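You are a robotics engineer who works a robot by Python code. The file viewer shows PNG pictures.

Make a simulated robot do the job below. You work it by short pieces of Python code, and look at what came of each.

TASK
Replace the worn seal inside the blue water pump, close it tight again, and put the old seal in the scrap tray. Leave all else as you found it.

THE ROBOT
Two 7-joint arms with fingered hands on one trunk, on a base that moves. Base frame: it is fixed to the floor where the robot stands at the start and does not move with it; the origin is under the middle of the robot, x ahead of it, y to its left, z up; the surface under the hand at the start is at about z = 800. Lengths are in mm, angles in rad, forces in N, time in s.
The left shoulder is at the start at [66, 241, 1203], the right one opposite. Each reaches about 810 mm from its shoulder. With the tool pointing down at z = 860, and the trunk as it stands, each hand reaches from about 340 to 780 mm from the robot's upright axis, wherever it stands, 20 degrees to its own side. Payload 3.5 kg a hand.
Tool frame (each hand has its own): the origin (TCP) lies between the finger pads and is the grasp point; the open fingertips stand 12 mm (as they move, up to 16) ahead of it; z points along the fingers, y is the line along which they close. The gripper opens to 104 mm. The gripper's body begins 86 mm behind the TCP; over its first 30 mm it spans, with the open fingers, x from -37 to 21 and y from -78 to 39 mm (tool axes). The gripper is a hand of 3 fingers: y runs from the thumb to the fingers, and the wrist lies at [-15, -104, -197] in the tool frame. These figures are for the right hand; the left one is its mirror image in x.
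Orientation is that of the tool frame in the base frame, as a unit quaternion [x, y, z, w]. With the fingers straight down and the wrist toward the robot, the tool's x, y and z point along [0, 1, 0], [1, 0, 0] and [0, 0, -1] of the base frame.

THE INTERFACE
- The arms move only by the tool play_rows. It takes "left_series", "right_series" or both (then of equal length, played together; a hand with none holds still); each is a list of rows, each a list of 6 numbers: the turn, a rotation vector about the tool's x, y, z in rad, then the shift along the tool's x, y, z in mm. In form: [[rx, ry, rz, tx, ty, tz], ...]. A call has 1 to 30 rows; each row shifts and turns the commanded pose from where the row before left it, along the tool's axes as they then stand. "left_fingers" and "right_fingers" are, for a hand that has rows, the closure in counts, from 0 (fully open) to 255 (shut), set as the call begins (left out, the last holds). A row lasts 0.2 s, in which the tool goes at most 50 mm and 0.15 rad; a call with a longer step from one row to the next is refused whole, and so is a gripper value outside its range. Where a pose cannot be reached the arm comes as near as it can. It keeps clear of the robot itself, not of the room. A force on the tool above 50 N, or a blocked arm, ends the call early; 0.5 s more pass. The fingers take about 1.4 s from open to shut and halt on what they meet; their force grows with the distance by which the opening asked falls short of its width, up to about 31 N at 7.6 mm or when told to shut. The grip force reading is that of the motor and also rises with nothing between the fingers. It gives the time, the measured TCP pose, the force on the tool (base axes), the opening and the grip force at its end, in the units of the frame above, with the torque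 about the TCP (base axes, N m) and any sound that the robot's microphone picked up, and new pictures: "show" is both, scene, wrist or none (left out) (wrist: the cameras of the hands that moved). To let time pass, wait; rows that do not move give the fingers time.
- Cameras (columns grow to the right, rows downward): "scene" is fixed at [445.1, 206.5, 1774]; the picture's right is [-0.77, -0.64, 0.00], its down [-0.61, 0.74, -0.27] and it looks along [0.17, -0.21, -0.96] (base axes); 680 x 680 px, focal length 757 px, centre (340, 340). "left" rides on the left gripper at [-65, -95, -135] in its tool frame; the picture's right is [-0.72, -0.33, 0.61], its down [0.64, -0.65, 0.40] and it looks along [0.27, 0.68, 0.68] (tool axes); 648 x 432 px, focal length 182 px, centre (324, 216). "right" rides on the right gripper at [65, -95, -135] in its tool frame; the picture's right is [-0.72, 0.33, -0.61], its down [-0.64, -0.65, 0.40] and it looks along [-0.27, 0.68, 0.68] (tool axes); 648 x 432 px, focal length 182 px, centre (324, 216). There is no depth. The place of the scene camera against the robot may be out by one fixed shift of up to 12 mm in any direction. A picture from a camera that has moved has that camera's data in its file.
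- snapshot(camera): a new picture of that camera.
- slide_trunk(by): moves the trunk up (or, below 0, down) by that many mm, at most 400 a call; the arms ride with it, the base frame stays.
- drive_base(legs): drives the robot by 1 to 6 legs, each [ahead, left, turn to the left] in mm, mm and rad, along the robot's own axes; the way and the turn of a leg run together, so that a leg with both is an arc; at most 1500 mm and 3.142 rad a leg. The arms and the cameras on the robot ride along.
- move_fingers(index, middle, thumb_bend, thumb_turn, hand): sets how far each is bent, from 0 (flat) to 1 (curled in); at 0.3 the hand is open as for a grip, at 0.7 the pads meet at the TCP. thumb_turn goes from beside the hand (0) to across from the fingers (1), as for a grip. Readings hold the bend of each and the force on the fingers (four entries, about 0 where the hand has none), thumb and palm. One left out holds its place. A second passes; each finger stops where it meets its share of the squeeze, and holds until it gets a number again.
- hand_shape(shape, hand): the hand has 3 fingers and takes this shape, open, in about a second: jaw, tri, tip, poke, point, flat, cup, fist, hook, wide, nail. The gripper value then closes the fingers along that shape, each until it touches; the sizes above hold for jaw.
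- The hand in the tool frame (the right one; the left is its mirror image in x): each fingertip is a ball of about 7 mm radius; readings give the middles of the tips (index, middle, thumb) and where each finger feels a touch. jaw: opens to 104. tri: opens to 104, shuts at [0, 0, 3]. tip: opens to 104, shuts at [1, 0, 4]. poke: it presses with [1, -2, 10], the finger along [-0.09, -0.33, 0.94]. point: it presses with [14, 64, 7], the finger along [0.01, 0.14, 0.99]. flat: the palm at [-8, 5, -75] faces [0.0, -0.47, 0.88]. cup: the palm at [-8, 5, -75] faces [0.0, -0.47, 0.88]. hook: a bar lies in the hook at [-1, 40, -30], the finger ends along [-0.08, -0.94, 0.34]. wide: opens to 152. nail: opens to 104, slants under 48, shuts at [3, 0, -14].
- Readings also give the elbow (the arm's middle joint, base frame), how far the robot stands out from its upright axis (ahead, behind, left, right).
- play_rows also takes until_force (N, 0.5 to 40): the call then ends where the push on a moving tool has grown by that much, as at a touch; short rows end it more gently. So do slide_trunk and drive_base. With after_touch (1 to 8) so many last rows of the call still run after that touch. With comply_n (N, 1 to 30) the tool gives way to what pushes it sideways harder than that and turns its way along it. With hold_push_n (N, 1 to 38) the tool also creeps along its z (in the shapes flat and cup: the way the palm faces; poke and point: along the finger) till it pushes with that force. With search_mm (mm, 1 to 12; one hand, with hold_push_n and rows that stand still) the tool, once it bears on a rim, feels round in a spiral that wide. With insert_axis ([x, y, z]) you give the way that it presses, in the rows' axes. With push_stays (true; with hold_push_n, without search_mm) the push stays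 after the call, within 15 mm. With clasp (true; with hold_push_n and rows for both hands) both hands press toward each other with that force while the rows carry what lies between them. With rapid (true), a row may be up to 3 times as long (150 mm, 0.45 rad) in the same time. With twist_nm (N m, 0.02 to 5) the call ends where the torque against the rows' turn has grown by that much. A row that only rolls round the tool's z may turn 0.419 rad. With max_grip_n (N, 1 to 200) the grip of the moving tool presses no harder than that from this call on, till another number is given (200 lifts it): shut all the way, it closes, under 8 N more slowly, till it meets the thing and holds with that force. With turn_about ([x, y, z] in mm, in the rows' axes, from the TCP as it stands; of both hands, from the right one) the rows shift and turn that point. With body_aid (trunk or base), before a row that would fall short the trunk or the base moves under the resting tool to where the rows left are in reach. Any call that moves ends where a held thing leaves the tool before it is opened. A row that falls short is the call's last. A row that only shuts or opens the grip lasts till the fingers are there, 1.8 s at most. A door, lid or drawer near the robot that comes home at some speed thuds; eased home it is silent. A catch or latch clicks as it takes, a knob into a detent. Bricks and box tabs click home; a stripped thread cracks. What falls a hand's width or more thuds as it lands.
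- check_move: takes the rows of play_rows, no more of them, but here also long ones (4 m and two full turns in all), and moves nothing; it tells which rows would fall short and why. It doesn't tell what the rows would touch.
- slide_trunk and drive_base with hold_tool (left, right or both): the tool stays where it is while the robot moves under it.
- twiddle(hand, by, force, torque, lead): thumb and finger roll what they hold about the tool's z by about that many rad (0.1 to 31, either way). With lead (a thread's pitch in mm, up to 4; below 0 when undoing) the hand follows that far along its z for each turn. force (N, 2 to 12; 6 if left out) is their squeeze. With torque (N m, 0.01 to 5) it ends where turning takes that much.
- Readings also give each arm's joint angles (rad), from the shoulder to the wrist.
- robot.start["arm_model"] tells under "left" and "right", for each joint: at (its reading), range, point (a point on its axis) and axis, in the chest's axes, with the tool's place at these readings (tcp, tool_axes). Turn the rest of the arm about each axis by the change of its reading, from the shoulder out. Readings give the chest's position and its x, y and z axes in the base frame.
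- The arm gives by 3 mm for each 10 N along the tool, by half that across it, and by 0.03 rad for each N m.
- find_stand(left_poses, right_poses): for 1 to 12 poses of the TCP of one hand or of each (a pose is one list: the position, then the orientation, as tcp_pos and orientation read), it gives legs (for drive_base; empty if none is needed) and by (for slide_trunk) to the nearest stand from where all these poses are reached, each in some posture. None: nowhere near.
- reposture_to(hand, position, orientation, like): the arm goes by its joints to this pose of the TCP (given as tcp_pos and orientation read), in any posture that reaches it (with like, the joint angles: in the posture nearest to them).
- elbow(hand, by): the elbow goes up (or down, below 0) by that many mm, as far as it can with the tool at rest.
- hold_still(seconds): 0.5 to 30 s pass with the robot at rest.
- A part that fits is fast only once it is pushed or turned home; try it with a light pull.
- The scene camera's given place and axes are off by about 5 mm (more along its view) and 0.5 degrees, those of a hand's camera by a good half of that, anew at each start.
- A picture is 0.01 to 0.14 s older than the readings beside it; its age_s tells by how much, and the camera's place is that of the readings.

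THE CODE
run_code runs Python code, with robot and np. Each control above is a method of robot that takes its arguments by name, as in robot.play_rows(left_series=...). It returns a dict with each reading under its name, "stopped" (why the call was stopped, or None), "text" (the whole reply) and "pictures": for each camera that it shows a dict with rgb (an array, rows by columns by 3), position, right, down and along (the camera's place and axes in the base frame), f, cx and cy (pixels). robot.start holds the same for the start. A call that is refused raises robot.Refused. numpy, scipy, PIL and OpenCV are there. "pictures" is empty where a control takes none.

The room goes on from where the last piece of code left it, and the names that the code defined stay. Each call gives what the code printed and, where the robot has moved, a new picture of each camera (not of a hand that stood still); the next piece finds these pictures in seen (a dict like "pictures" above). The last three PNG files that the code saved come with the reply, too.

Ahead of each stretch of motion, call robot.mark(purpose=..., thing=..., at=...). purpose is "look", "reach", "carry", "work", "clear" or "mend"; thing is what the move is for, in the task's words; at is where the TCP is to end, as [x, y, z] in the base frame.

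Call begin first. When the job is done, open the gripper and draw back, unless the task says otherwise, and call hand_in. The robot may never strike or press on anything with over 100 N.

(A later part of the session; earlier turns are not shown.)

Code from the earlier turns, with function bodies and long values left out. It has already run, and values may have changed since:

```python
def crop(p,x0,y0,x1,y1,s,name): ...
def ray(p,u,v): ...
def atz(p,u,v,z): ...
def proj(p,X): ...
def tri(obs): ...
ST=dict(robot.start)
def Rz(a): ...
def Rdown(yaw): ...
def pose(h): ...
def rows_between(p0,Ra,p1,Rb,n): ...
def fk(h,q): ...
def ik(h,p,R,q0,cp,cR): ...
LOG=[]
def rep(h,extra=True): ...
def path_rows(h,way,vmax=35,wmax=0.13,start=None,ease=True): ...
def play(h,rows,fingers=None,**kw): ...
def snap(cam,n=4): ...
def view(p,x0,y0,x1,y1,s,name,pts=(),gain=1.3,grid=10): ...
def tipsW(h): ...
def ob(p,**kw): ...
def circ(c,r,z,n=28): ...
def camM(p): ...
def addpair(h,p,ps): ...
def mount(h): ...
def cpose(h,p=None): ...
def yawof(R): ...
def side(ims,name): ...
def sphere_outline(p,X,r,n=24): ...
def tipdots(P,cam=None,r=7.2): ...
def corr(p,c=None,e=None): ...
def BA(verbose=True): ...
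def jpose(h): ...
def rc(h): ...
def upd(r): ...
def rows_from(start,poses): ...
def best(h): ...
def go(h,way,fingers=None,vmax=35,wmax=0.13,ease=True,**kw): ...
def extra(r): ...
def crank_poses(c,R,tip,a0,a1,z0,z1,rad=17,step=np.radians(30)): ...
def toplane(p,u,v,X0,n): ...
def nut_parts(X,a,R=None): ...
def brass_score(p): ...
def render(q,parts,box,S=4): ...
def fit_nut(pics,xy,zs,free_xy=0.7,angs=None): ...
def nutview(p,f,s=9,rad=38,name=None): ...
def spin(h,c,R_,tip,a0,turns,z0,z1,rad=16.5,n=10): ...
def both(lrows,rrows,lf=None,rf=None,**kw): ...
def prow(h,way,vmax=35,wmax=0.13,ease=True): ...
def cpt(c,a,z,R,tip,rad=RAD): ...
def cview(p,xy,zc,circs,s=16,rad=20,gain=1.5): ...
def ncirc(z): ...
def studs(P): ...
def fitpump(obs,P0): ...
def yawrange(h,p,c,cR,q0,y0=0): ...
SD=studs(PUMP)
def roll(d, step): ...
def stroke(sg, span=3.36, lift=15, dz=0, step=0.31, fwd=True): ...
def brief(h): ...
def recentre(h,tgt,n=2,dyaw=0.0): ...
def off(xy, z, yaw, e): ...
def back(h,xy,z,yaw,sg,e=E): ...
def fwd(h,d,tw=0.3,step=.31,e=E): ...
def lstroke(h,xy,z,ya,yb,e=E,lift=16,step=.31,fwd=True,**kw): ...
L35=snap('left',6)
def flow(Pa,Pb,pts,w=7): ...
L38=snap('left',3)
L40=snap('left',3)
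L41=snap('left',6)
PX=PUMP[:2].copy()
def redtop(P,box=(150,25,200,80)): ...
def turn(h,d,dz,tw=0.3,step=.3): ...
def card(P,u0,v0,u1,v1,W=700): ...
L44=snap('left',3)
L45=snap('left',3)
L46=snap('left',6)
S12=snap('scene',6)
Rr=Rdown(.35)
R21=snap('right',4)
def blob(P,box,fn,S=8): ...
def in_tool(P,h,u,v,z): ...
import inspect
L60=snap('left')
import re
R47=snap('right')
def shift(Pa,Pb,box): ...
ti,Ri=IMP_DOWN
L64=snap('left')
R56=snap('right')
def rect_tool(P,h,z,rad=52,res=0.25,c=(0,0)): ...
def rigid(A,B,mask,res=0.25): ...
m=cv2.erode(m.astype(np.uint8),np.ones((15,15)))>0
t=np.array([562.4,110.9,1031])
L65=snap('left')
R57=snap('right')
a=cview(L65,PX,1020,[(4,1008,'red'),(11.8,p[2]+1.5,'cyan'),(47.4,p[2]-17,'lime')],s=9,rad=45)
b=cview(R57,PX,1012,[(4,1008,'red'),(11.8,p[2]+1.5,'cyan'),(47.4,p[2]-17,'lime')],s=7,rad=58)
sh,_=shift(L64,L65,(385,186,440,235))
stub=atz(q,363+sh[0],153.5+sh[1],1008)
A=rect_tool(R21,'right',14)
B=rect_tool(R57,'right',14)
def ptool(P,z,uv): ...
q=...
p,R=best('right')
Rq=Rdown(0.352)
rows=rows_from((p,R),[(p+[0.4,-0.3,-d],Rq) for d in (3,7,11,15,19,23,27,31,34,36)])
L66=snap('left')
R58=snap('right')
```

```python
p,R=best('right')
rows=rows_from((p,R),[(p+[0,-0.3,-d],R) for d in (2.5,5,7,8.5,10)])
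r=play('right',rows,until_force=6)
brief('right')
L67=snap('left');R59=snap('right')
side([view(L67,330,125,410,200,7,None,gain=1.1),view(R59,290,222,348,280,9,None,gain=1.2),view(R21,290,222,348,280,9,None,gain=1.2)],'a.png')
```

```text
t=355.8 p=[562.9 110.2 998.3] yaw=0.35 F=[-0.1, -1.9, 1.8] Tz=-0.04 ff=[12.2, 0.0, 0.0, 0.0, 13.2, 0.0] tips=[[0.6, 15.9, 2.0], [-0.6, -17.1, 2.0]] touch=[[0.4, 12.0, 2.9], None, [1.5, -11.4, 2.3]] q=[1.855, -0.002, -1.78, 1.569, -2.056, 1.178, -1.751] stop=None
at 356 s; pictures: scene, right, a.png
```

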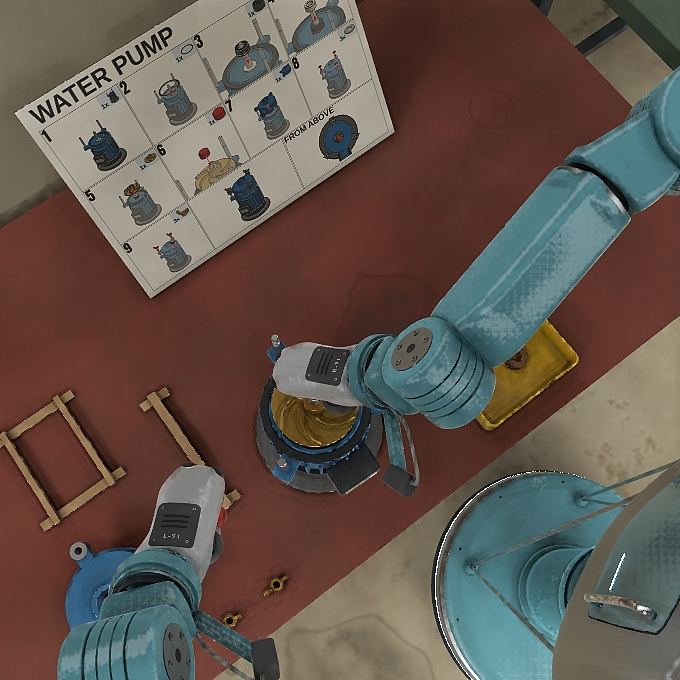

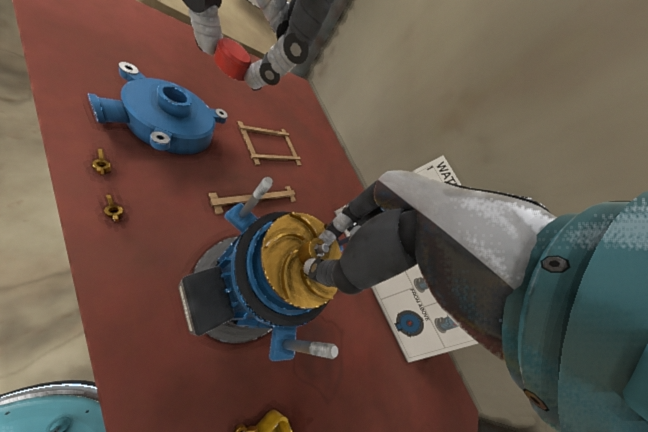

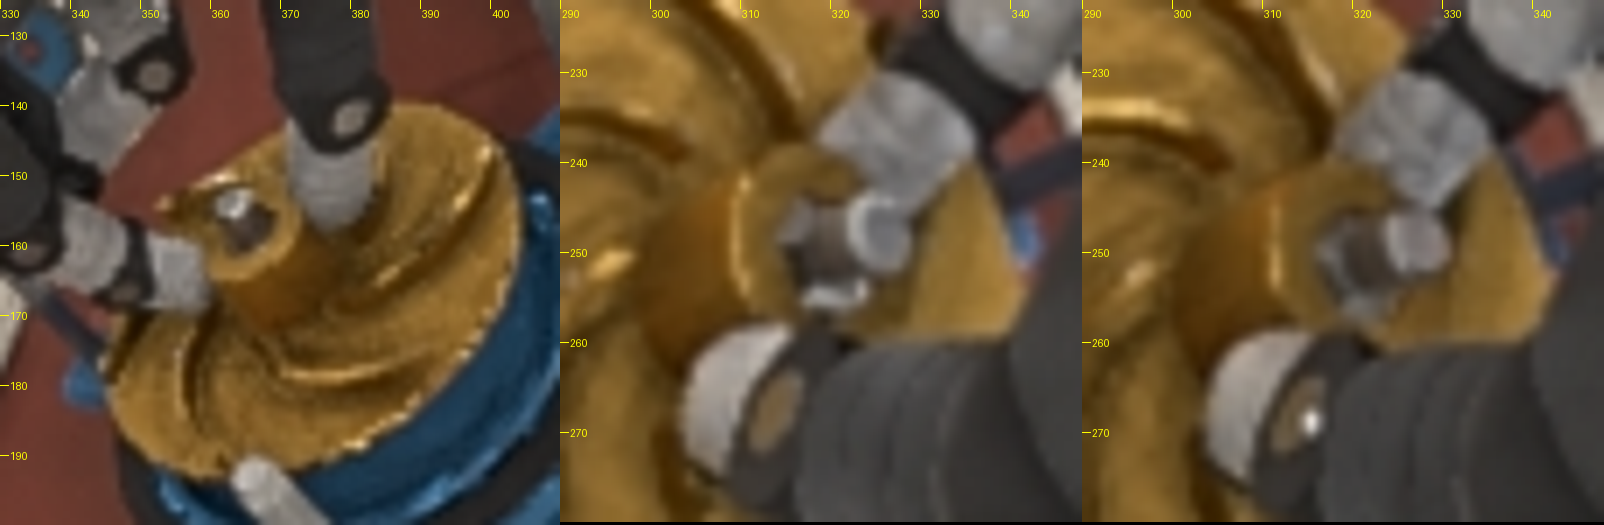

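```python
robot.mark(purpose='clear',thing='impeller',at=[540,-170,1050])
r=play('right',[[0,0,0,0,0,-1],[0,0,0,0,0,-1]],fingers=160)
r=go('right',[([562.9,110.2,1040],Rr),([560,85,1055],Rr),([540,-170,1050],Rr)],fingers=160,vmax=42)
brief('right');brief('left')
names=sorted([k for k in globals() if re.fullmatch(r'L\d+',k) and isinstance(globals()[k],dict)],key=lambda s:int(s[1:]))
for k in names:
    P=globals()[k]
    if 'pose' in P and int(k[1:])>30: print(k,P['pose'][0],round(yawof(P['pose'][1]),2),P['tips'].tolist())
L68=snap('left');R60=snap('right');S25=snap('scene')
```

```text
t=359.2 p=[ 540.8 -170.3 1048.1] yaw=0.35 F=[-0.6, -0.1, 0.2] Tz=0.0 ff=[0.1, 0.0, 0.0, 0.0, 0.0, 0.1] tips=[[-0.4, 25.7, 4.1], [0.3, -27.4, 2.3]] touch=None q=[1.993, 0.958, -1.772, 2.192, -1.939, 1.114, -2.135] stop=None
t=359.2 p=[ 555.7  264.7 1049.9] yaw=-0.91 F=[0.1, 0.8, -0.3] Tz=0.01 ff=[7.8, 0.1, 0.0, 0.1, 7.7, 0.0] tips=[[-1.3, 14.2, 3.2], [-0.7, -14.9, 2.6]] touch=[[-0.5, 11.8, 2.8], None, [-1.2, -10.0, 2.1]] q=[2.231, 1.152, -2.1, 1.881, 1.955, -0.852, -0.323] stop=None
L31 [496.2 359.7 812.2] -0.07 [[-0.9, 12.7, 3.9], [9.4, -2.1, -59.4], [-0.2, -13.1, 2.9]]
L32 [ 560.3  111.9 1060.6] -0.28 [[-5.7, 58.4, 3.1], [10.1, 55.1, 4.0], [-0.5, -59.4, 1.9]]
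L33 [ 562.2  112.8 1011.6] -0.28 [[-5.6, 23.9, 4.1], [10.8, 23.1, 4.1], [-0.6, -24.4, 3.3]]
L34 [ 562.2  112.8 1016.1] -0.28 [[-6.3, 23.8, 4.3], [11.1, 21.9, 2.9], [-0.7, -24.7, 3.1]]
L35 [ 561.7  111.5 1012.5] -0.28 [[-6.8, 24.1, 3.5], [10.7, 23.6, 3.0], [0.4, -23.3, 3.1]]
L36 [ 561.8  111.8 1017. ] -0.29 [[-6.0, 21.6, 3.8], [11.6, 22.1, 4.2], [-0.3, -21.9, 3.1]]
L37 [ 561.6  111.3 1028.5] -0.29 [[-4.9, 21.6, 4.5], [11.6, 22.1, 4.2], [-0.1, -23.2, 3.6]]
L38 [ 561.7  111.9 1082.8] -0.28 [[-8.3, 20.0, 4.1], [11.6, 22.1, 4.2], [-0.5, -21.8, 2.5]]
L39 [612.  420.7 864.6] -0.28 [[-9.9, 19.0, 3.7], [9.8, 20.7, 3.2], [-2.8, -23.2, 3.3]]
L40 [611.7 419.9 862.3] -0.28 [[-9.9, 19.0, 3.7], [10.0, 20.6, 2.9], [-2.8, -23.2, 3.3]]
L41 [610.7 420.7 863. ] -0.28 [[-6.2, 35.6, 4.1], [11.0, 36.9, 3.6], [0.2, -37.9, 2.9]]
L42 [ 561.2  112.5 1051.5] -1.29 [[0.6, 55.7, 3.3], [8.9, -3.9, -44.6], [-0.3, -58.7, 1.8]]
L43 [ 563.8  115.  1008.4] 2.09 [[-1.2, 11.5, 4.6], [9.4, -2.9, -58.1], [-2.6, -15.9, 3.0]]
L44 [ 562.2  113.1 1009.5] -0.29 [[-1.0, 15.5, 4.4], [8.8, -2.4, -48.1], [0.2, -17.8, 2.8]]
L45 [ 563.8  114.1 1015.6] -0.29 [[-0.9, 14.1, 3.9], [7.9, -2.0, -58.0], [-0.6, -16.3, 3.3]]
L46 [ 556.8  265.8 1050.6] -0.91 [[0.4, 15.8, 4.3], [7.9, -2.0, -58.0], [-0.1, -15.1, 2.7]]
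L47 [ 556.8  264.3 1049.2] -0.9 [[0.4, 15.8, 4.3], [7.9, -2.0, -58.0], [0.2, -15.6, 2.8]]
L48 [ 556.9  264.3 1049.2] -0.9 [[0.4, 15.8, 4.3], [7.9, -2.0, -58.0], [0.2, -15.6, 2.8]]
L49 [ 556.9  264.2 1049.3] -0.9 [[0.4, 15.8, 4.3], [7.9, -2.0, -58.0], [0.2, -15.6, 2.8]]
L50 [ 556.7  264.1 1049.3] -0.9 [[-1.0, 15.4, 3.7], [7.9, -2.0, -58.0], [-1.6, -14.7, 2.7]]
L51 [ 556.7  264.3 1049.3] -0.9 [[0.4, 14.5, 4.2], [7.9, -2.0, -58.0], [-1.6, -14.7, 2.7]]
L52 [ 556.6  264.3 1049.3] -0.9 [[-1.3, 15.0, 4.0], [7.9, -2.0, -58.0], [-0.5, -14.8, 3.5]]
L53 [ 556.7  264.3 1049.3] -0.9 [[-1.3, 15.0, 4.0], [7.9, -2.0, -58.0], [-1.0, -14.6, 2.9]]
L54 [ 556.7  264.3 1049.3] -0.9 [[-1.3, 15.0, 4.0], [7.9, -2.0, -58.0], [-1.0, -14.6, 2.9]]
L55 [ 556.8  264.  1049.3] -0.9 [[-1.3, 15.0, 4.0], [7.9, -2.0, -58.0], [-1.0, -14.6, 2.9]]
L56 [ 556.6  264.2 1049.3] -0.9 [[-1.3, 15.0, 4.0], [7.9, -2.0, -58.0], [-1.0, -14.6, 2.9]]
L60 [ 555.1  266.  1049. ] -0.9 [[-1.3, 15.0, 4.0], [7.9, -2.0, -58.0], [-1.0, -14.6, 2.9]]
L61 [ 555.3  264.7 1050.2] -0.9 [[-1.3, 15.0, 4.0], [7.9, -2.0, -58.0], [-1.0, -14.6, 2.9]]
L62 [ 556.2  265.  1048.6] -0.9 [[-1.3, 15.0, 4.0], [7.9, -2.0, -58.0], [-1.5, -14.8, 3.3]]
L63 [ 556.2  264.9 1048.7] -0.9 [[-1.3, 15.0, 4.0], [7.9, -2.0, -58.0], [-0.9, -14.7, 2.4]]
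L64 [ 556.2  264.9 1048.8] -0.9 [[-1.3, 14.2, 3.2], [7.9, -2.0, -58.0], [0.1, -15.2, 2.7]]
L65 [ 556.3  264.9 1048.6] -0.9 [[-1.3, 14.2, 3.2], [7.9, -2.0, -58.0], [-1.3, -14.7, 3.0]]
L66 [ 556.5  264.7 1048.5] -0.9 [[-1.3, 14.2, 3.2], [7.9, -2.0, -58.0], [0.1, -15.0, 3.2]]
L67 [ 555.9  264.7 1048.8] -0.9 [[-1.3, 14.2, 3.2], [7.9, -2.0, -58.0], [-0.3, -14.8, 2.5]]
at 359 s; pictures: scene, right
```

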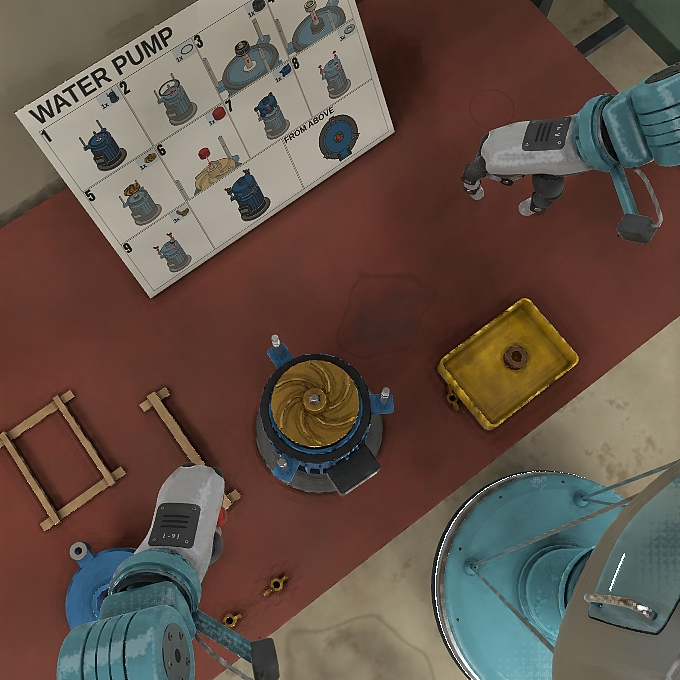

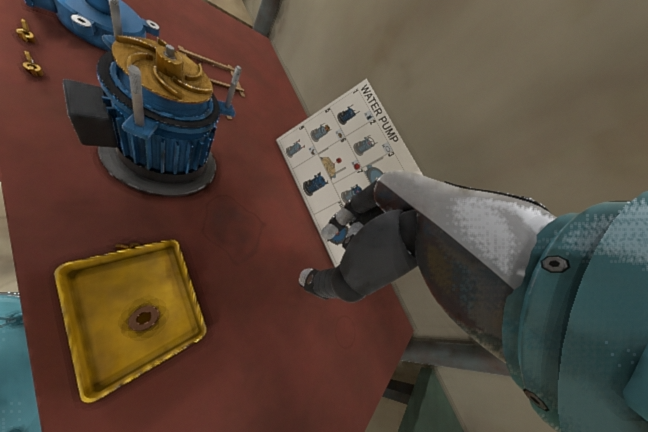

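```python
side([view(P,305,228,355,280,8,None,gain=1.3) for P in (L44,L45,L46,L68)],'a.png')
side([view(P,205,45,265,105,10,None,gain=1.3) for P in (R47,R58)],'b.png')
side([view(corr(P),265,355,365,455,7,None,gain=1.3) for P in (S25,S12)],'c.png')
for l in LOG:
    if 'left_tcp_pos' in l and 236<l['time_s']<249:
        print(l['time_s'],l['left_tcp_pos'],l['left_ft_force'],l['left_finger forces'],l['left_fingertips'][0],l['left_fingertips'][2],l.get('left_touch'),l['left_finger_force'],l['stopped'],[x for x in l['text'].split('\n') if 'heard' in x])
```

```text
236.2 [561.7, 113.7, 1009.7] [-0.3, 0.5, 0.1] [0.0, 0.1, 0.1, 0.0, 0.1, 0.0] [0.0, 24.0, 4.7] [-0.9, -24.6, 3.3] None 0.0 None []
237.5 [561.4, 113.2, 1009.3] [0.1, 0.4, 0.8] [8.6, 0.0, 0.0, 0.0, 7.6, 0.0] [0.1, 14.7, 3.4] [0.7, -15.6, 3.7] [[-0.9, 10.2, 3.9], None, [-0.3, -11.2, 1.9]] 8.7 None []
242.0 [563.8, 115.0, 1008.4] [5.0, 2.6, 0.0] [8.3, 0.0, 0.0, 0.0, 6.9, 0.1] [-1.2, 11.5, 4.6] [-2.6, -15.9, 3.0] [[-0.8, 7.6, 3.4], None, [0.0, -12.1, 1.8]] 8.7 None []
243.9 [559.3, 111.0, 1012.7] [-0.1, -1.1, -1.0] [0.0, 0.0, 0.0, 0.1, 0.1, 0.1] [-0.7, 23.7, 4.6] [-0.2, -24.2, 3.2] None 0.1 None []
245.0 [562.2, 113.1, 1009.5] [-0.9, 0.0, -0.4] [1.2, 0.1, 0.0, 0.0, 1.5, 0.0] [-1.0, 15.5, 4.4] [0.2, -17.8, 2.8] [[0.3, 8.9, 4.3], None, [-1.0, -12.9, 2.7]] 9.6 None []
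246.3 [563.8, 114.1, 1015.6] [-0.2, -0.1, -0.2] [12.8, 0.0, 0.1, 0.0, 12.8, 0.1] [-0.9, 14.1, 3.9] [-0.6, -16.3, 3.3] [[0.0, 11.0, 2.2], None, [-1.0, -10.8, 1.7]] 13.9 None ['heard: pop']
248.4 [556.8, 265.8, 1050.6] [-0.6, -0.1, 0.5] [8.0, 0.0, 0.0, 0.1, 8.0, 0.0] [0.4, 15.8, 4.3] [-0.1, -15.1, 2.7] [[-0.1, 11.5, 3.0], None, [-0.3, -10.6, 1.4]] 9.0 None []
at 359 s; pictures: a.png, b.png, c.png
```

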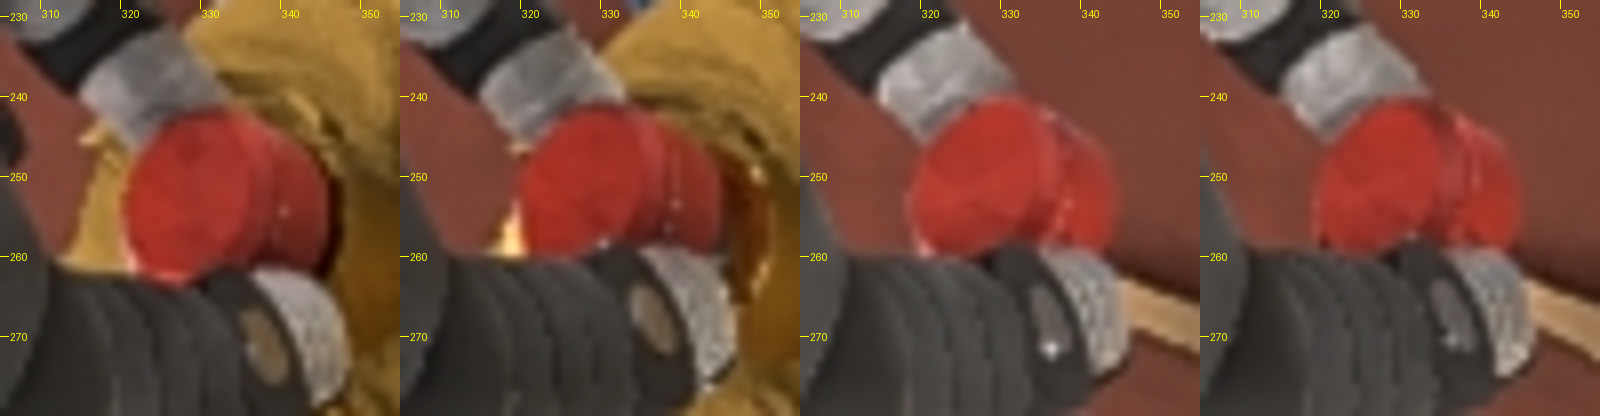

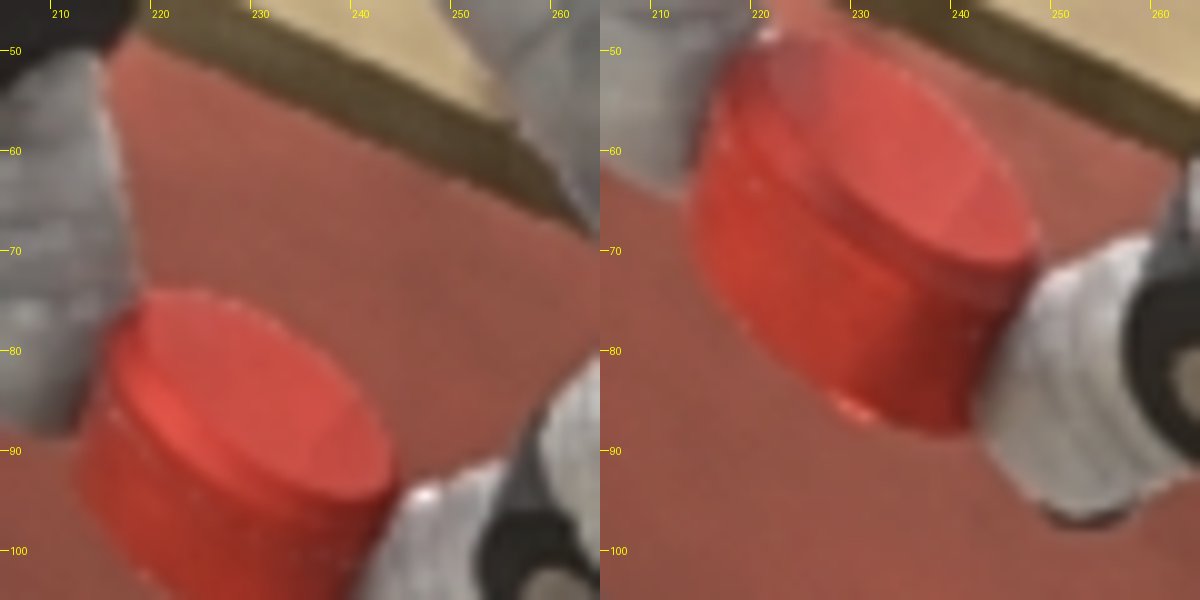

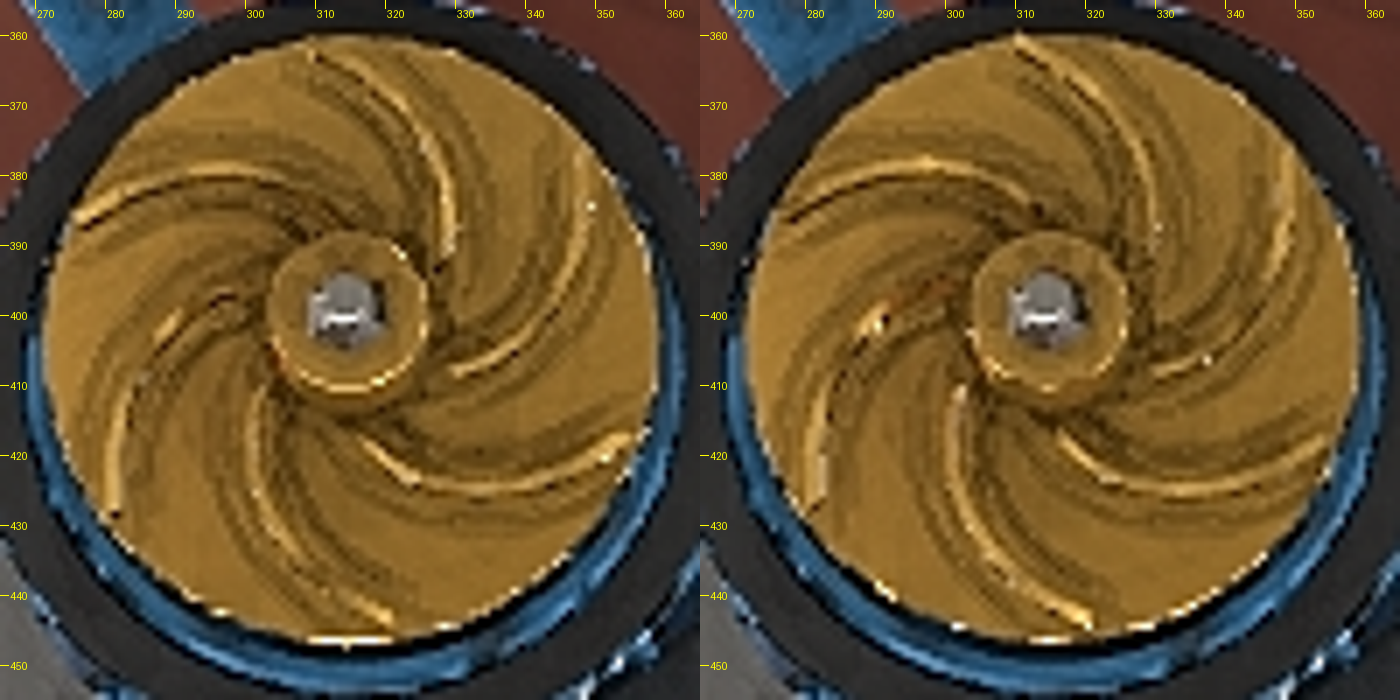

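```python
Rc=Rdown(-0.29); t=np.array([560.9,113.5,1021.0])
robot.mark(purpose='carry',thing='red cap',at=[560.9,113.5,1009.3])
r=go('left',[([560,135,1048],Rc),(t+[0,3,14],Rc),(t,Rc)],vmax=28)
brief('left')
L69=snap('left');R61=snap('right')
p,R=best('left')
a=cview(L69,PX,1010,[(4,1008,'blue'),(11.8,1000.3,'cyan'),(10.5,p[2]+3.2,'lime')],s=13,rad=28)
b=cview(L44,PX,1010,[(4,1008,'blue'),(11.8,1000.3,'cyan'),(10.5,1012.5,'lime')],s=13,rad=28)
side([a,b],'a.png')
side([view(P,150,25,195,75,14,None,gain=1.2) for P in (R60,R61)],'b.png')
```

```text
t=361.2 p=[ 562.3  113.6 1020.7] yaw=-0.29 F=[-0.4, -0.2, -0.5] Tz=0.02 ff=[7.7, 0.0, 0.0, 0.0, 7.7, 0.0] tips=[[-1.3, 14.2, 3.2], [-0.7, -14.9, 2.6]] touch=[[0.8, 11.4, 3.0], None, [-0.6, -10.0, 2.4]] q=[2.173, 0.651, -2.084, 2.087, 1.14, -0.953, 1.328] stop=None
at 361 s; pictures: scene, left, a.png, b.png
```

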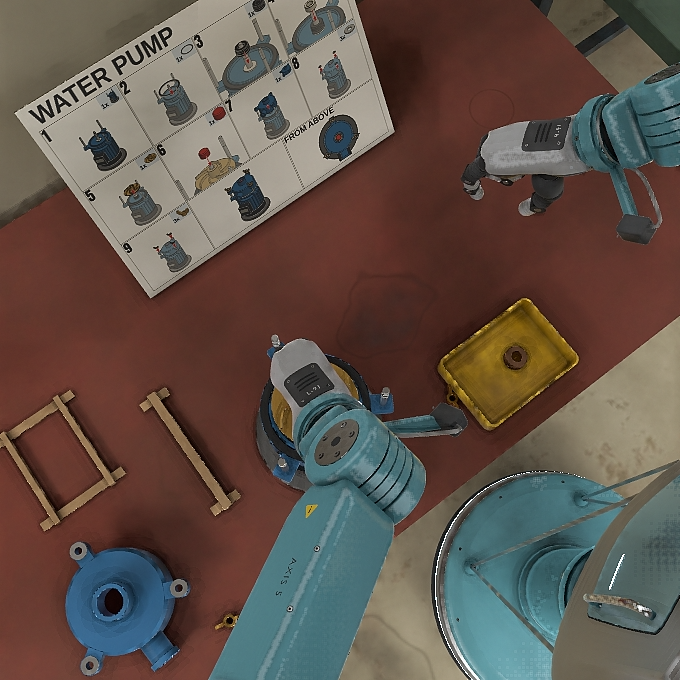

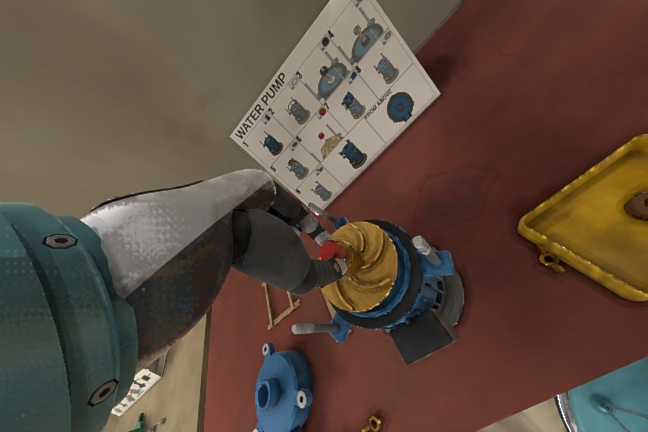

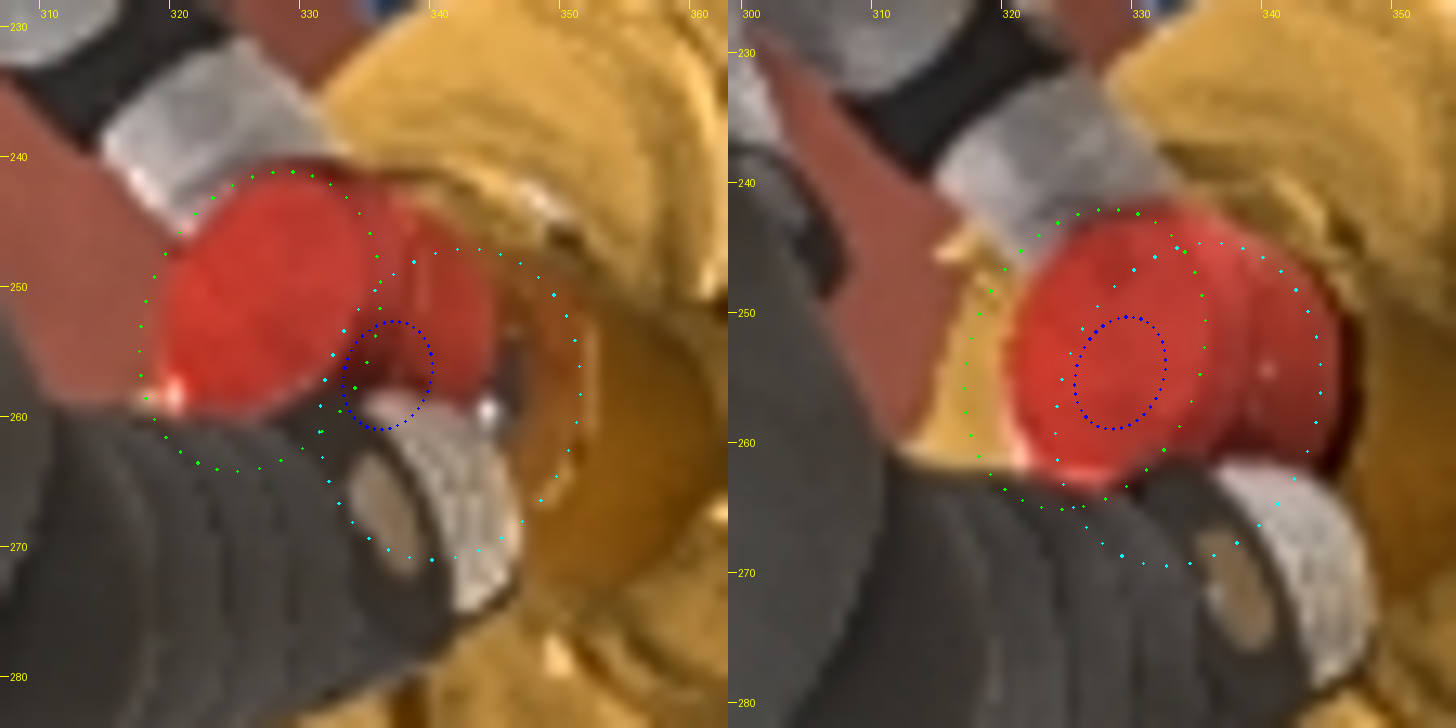

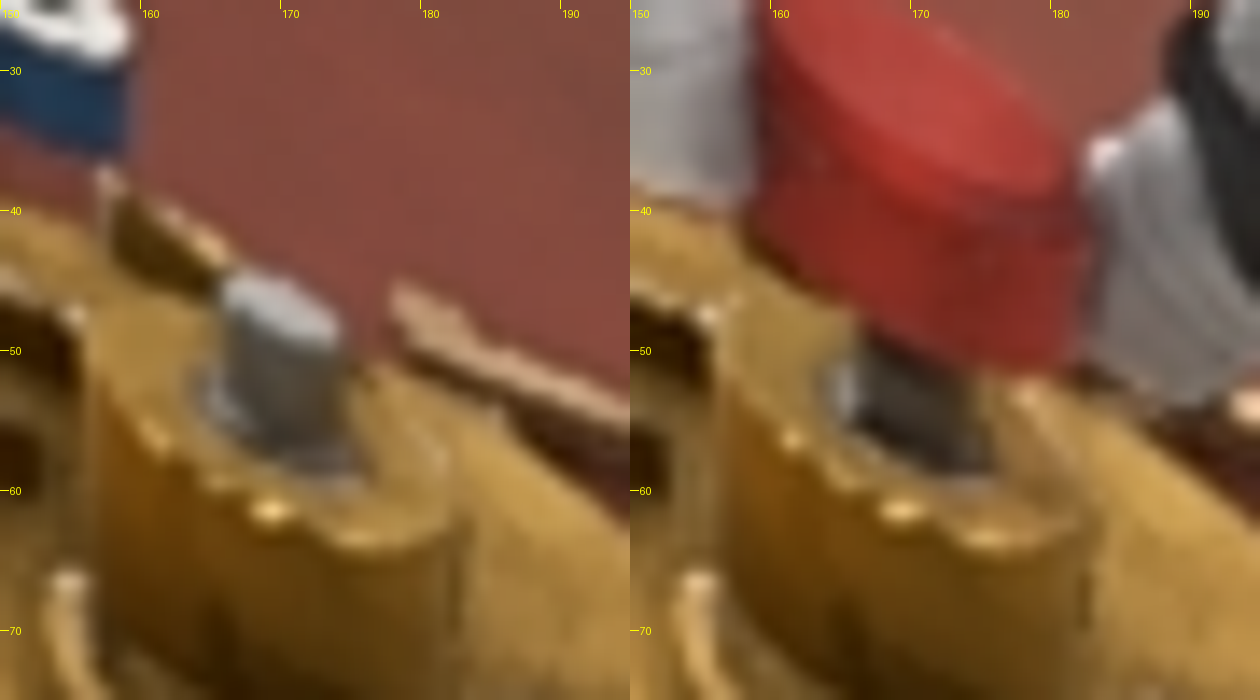

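```python
p,R=best('left')
rows=rows_from((p,R),[(p+[-0.7,-0.1,-d],Rc) for d in (1,3,5,7,9,11,12.5)])
r=play('left',rows,until_force=3,fingers=255,max_grip_n=13)
brief('left')
L70=snap('left');R62=snap('right')
side([view(L70,305,228,360,280,13,None,gain=1.3),view(R62,150,25,195,75,14,None,gain=1.2)],'a.png')
```

```text
t=362.8 p=[ 561.9  113.6 1014.8] yaw=-0.29 F=[1.0, 0.5, 0.0] Tz=0.02 ff=[13.0, 0.0, 0.1, 0.1, 12.1, 0.0] tips=[[-0.1, 15.2, 3.5], [-0.4, -13.8, 3.7]] touch=[[0.2, 11.1, 3.2], None, [-1.0, -9.4, 2.1]] q=[2.155, 0.658, -2.084, 2.096, 1.103, -0.949, 1.349] stop=stopped in row 6 (left hand): the force on the tool changed by as much as was asked; the commanded pose now lies on the row's line, as far along as the tool got
    ["stopped in row 6 (left hand): the force on the tool changed by as much as was asked; the commanded pose now lies on the row's line, as far along as the tool got"]
at 363 s; pictures: scene, left, a.png
```

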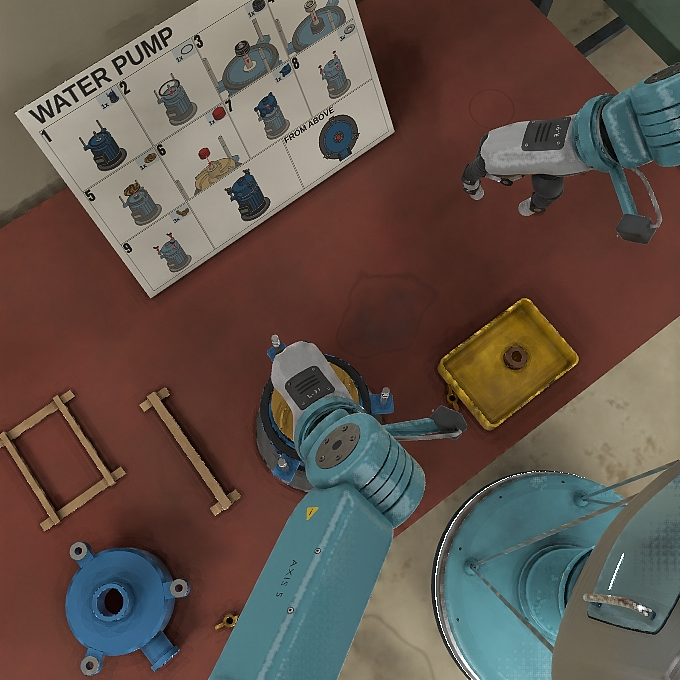

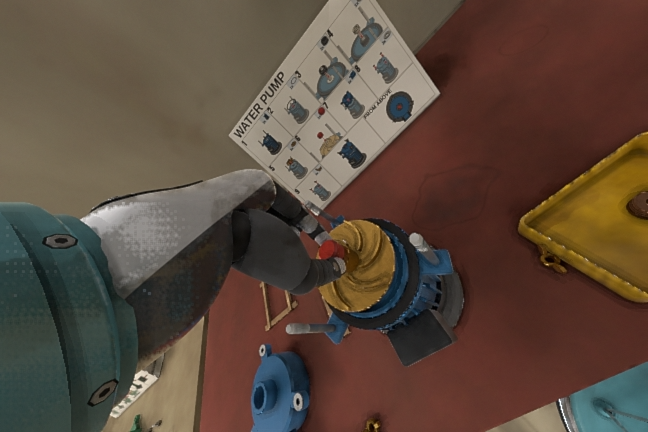

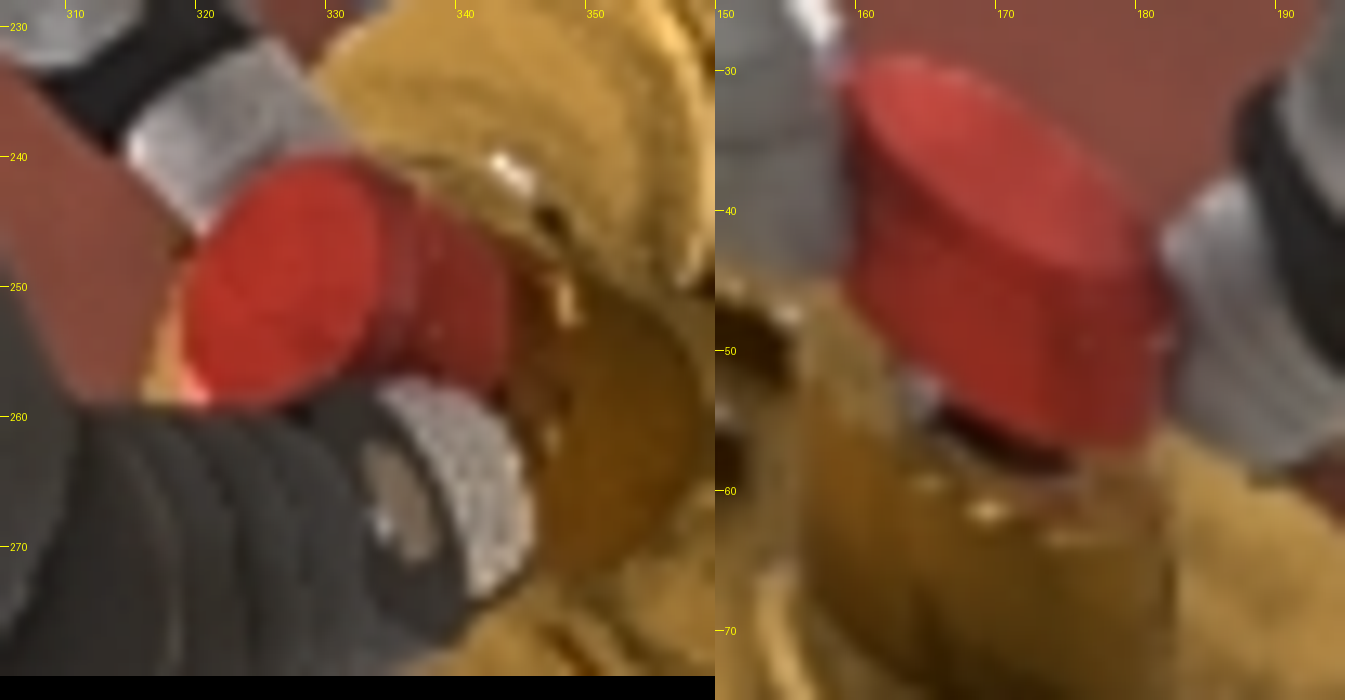

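```python
robot.mark(purpose='work',thing='red cap',at=[561.9,113.6,1008.5])
r=play('left',[[0]*6]*5,hold_push_n=12,search_mm=2)
brief('left')
L71=snap('left');R63=snap('right')
side([view(L71,305,228,360,280,13,None,gain=1.3),view(R63,150,25,195,75,14,None,gain=1.2)],'a.png')
```

```text
t=368.0 p=[ 562.   113.5 1008.7] yaw=-0.30 F=[1.2, 1.4, 2.8] Tz=-0.04 ff=[12.5, 0.0, 0.1, 0.0, 12.1, 0.0] tips=[[-0.1, 15.2, 3.5], [-0.7, -15.2, 3.0]] touch=[[0.0, 11.2, 4.4], None, [-0.9, -10.3, 1.7]] q=[2.126, 0.663, -2.077, 2.101, 1.061, -0.953, 1.365] stop=stopped in row 5 (left hand): it sank and bears again, or is held from two sides; the commanded pose is now the measured one
    ['the left tool went since the first touch: [0.5, 0.4, -0.6]', 'heard: snap', 'stopped in row 5 (left hand): it sank and bears again, or is held from two sides; the commanded pose is now the measured one']
at 368 s; pictures: scene, left, a.png
```

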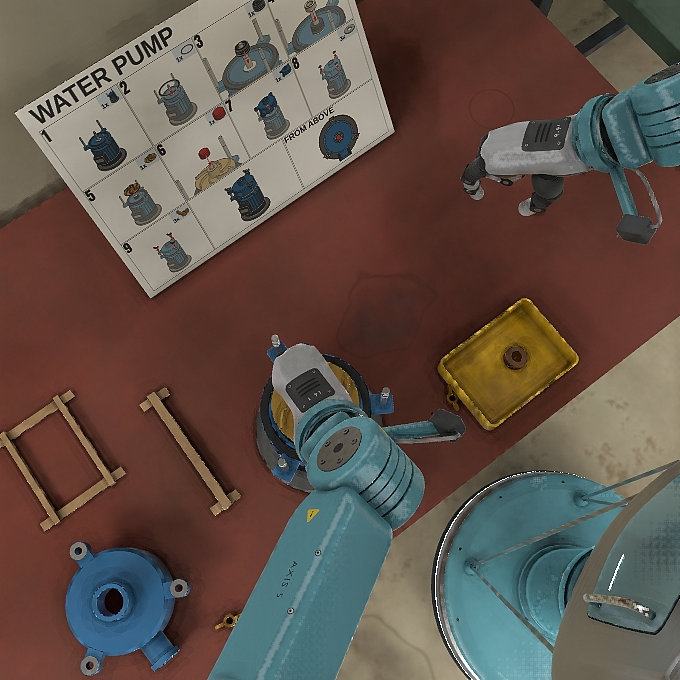

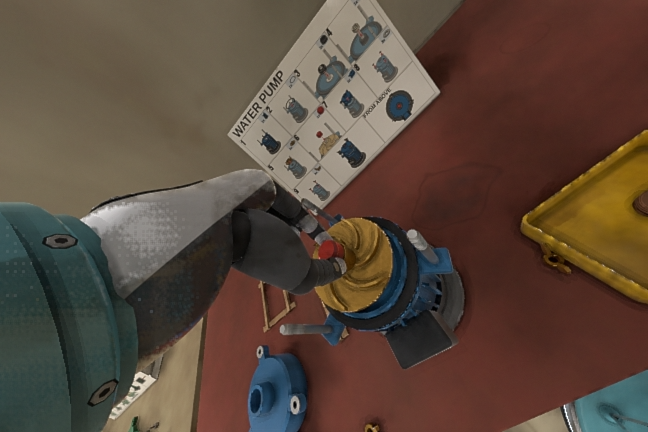

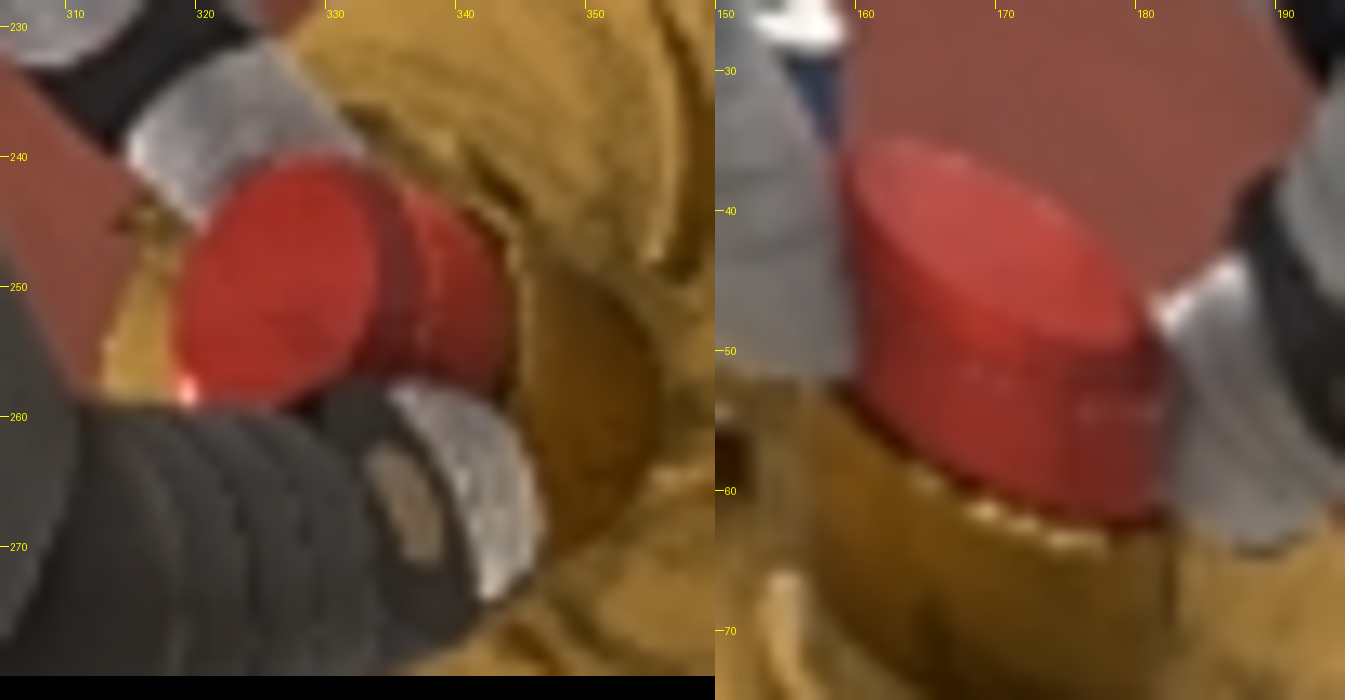

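```python
r=play('left',[[0,0,0,0,0,-0.7],[0,0,0,0,0,-0.7],[0,0,0,0,0,-0.5],[0]*6,[0]*6,[0]*6])
brief('left');print(ST.get('left_mean force'))
R64=snap('right')
side([view(P,150,25,195,75,14,None,gain=1.2) for P in (R63,R64)],'a.png')
```

```text
t=369.2 p=[ 562.   113.9 1008.9] yaw=-0.30 F=[0.5, 0.0, -0.7] Tz=-0.03 ff=[12.1, 0.0, 0.0, 0.0, 11.9, 0.0] tips=[[-0.1, 15.2, 3.5], [-0.7, -15.2, 3.0]] touch=[[0.7, 10.9, 3.5], None, [0.0, -9.7, 1.1]] q=[2.126, 0.665, -2.077, 2.101, 1.065, -0.953, 1.361] stop=None
[0.94, 0.53, 0.24]
at 369 s; pictures: scene, a.png
```

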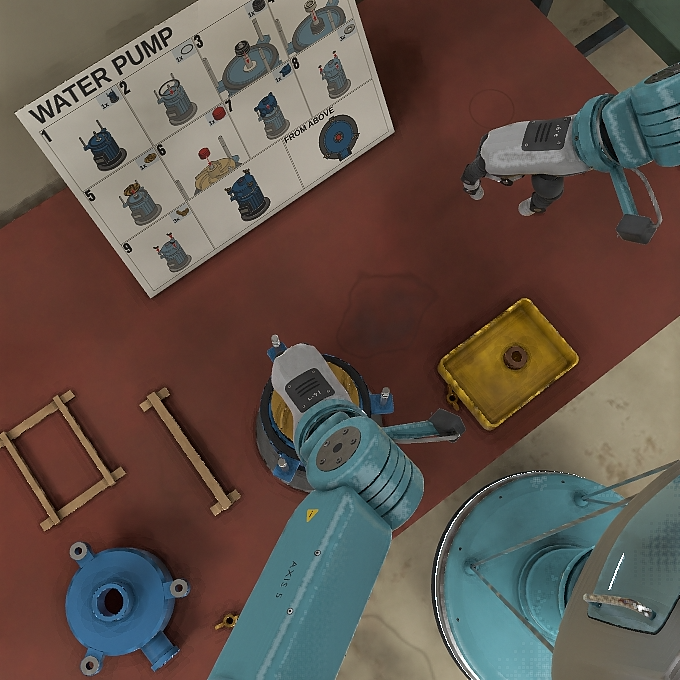

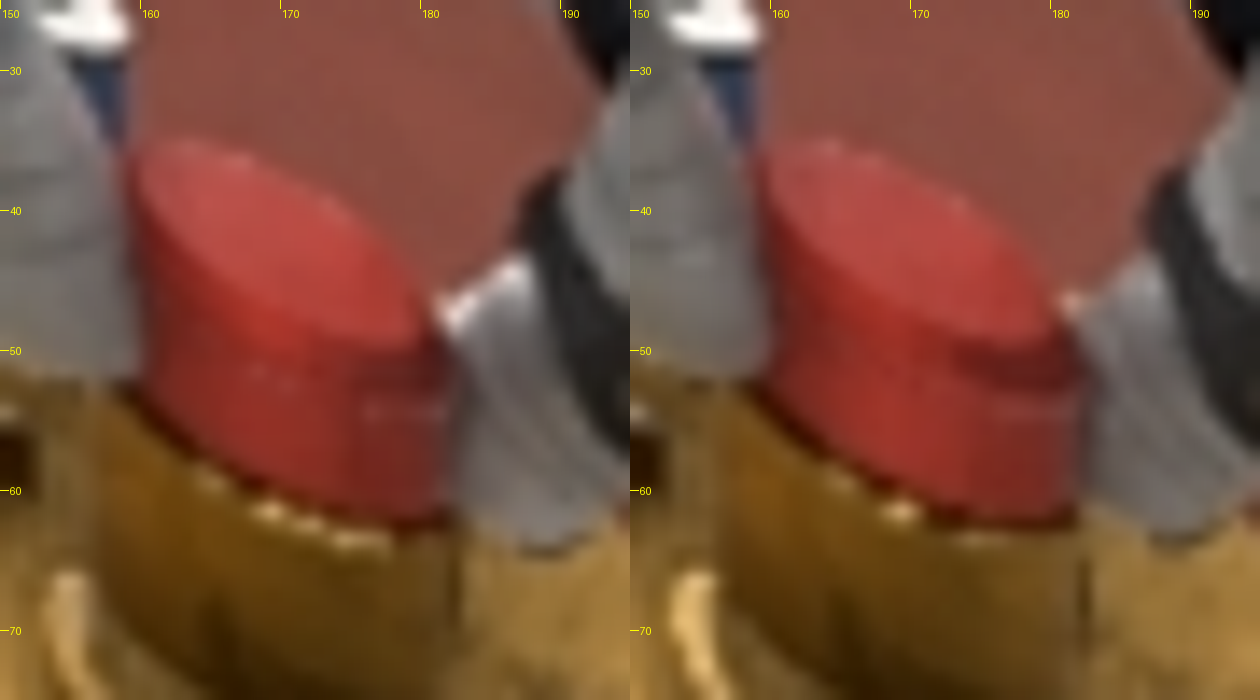

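```python
r=play('left',[[0,0,0,0,0,-0.8],[0,0,0,0,0,-0.8],[0]*6,[0]*6,[0]*6])
brief('left');print(ST.get('left_mean force'))
R65=snap('right')
side([view(P,150,25,195,75,14,None,gain=1.2) for P in (R63,R65)],'a.png')
```

```text
t=370.3 p=[ 562.4  113.9 1009.6] yaw=-0.29 F=[1.3, 0.3, -2.7] Tz=-0.03 ff=[11.7, 0.0, 0.0, 0.1, 11.7, 0.0] tips=[[-0.1, 15.2, 3.5], [-0.7, -15.2, 3.0]] touch=[[0.2, 10.8, 4.4], None, [-0.3, -10.5, 1.9]] q=[2.128, 0.665, -2.075, 2.101, 1.066, -0.955, 1.361] stop=None
[1.11, 0.35, -2.51]
at 370 s; pictures: scene, a.png
```

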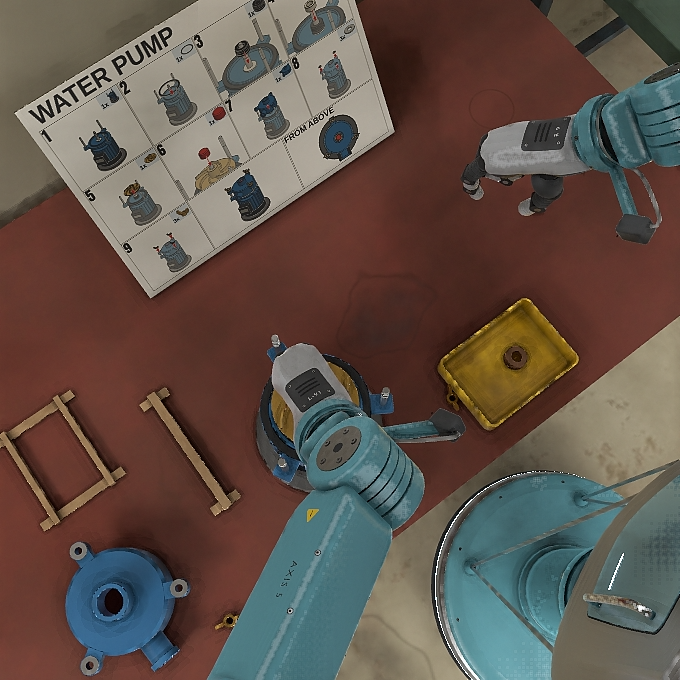

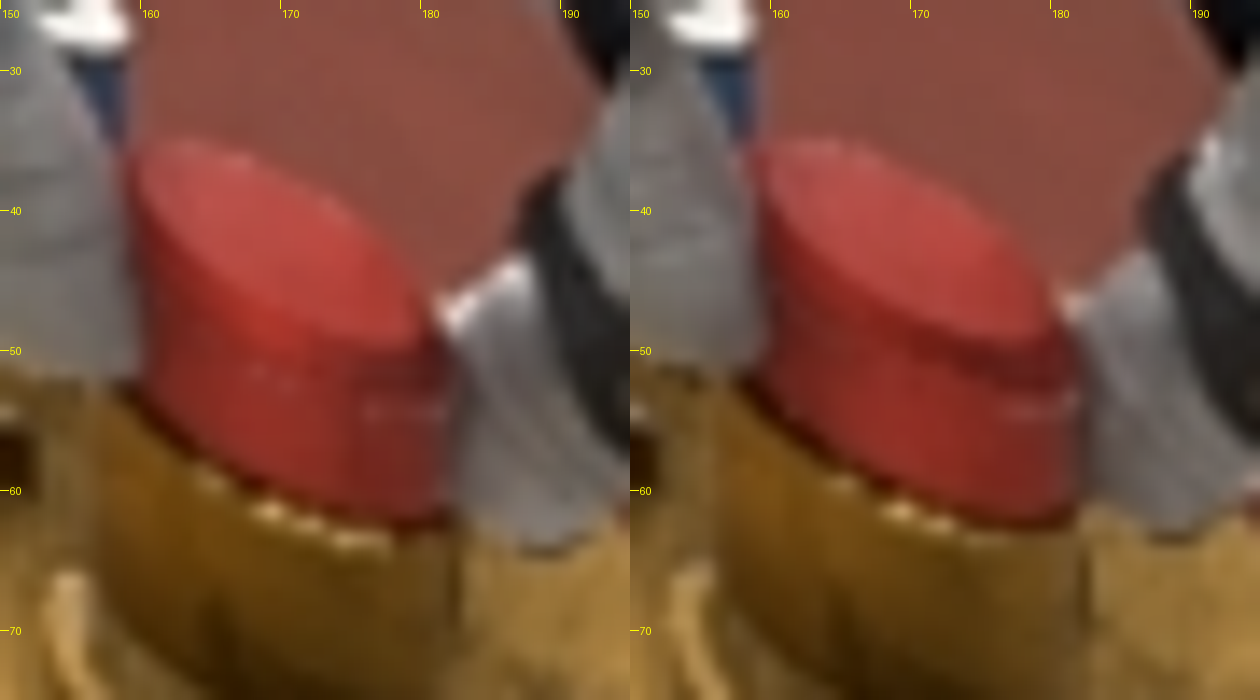

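```python
S26=snap('scene')
q=corr(S26)
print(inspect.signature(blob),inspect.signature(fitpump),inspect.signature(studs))
side([view(q,u-14,v-14,u+14,v+14,16,None,gain=1.3) for u,v in [(78,551),(179,589),(90,665)]],'a.png')
view(q,55,530,200,680,6,'b.png',gain=1.3)
side([view(P,290,195,420,370,3.2,None,gain=1.3) for P in (L35,L38,L40,L41)],'c.png')
```

```text
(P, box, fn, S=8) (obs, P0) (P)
at 370 s; pictures: a.png, b.png, c.png
```

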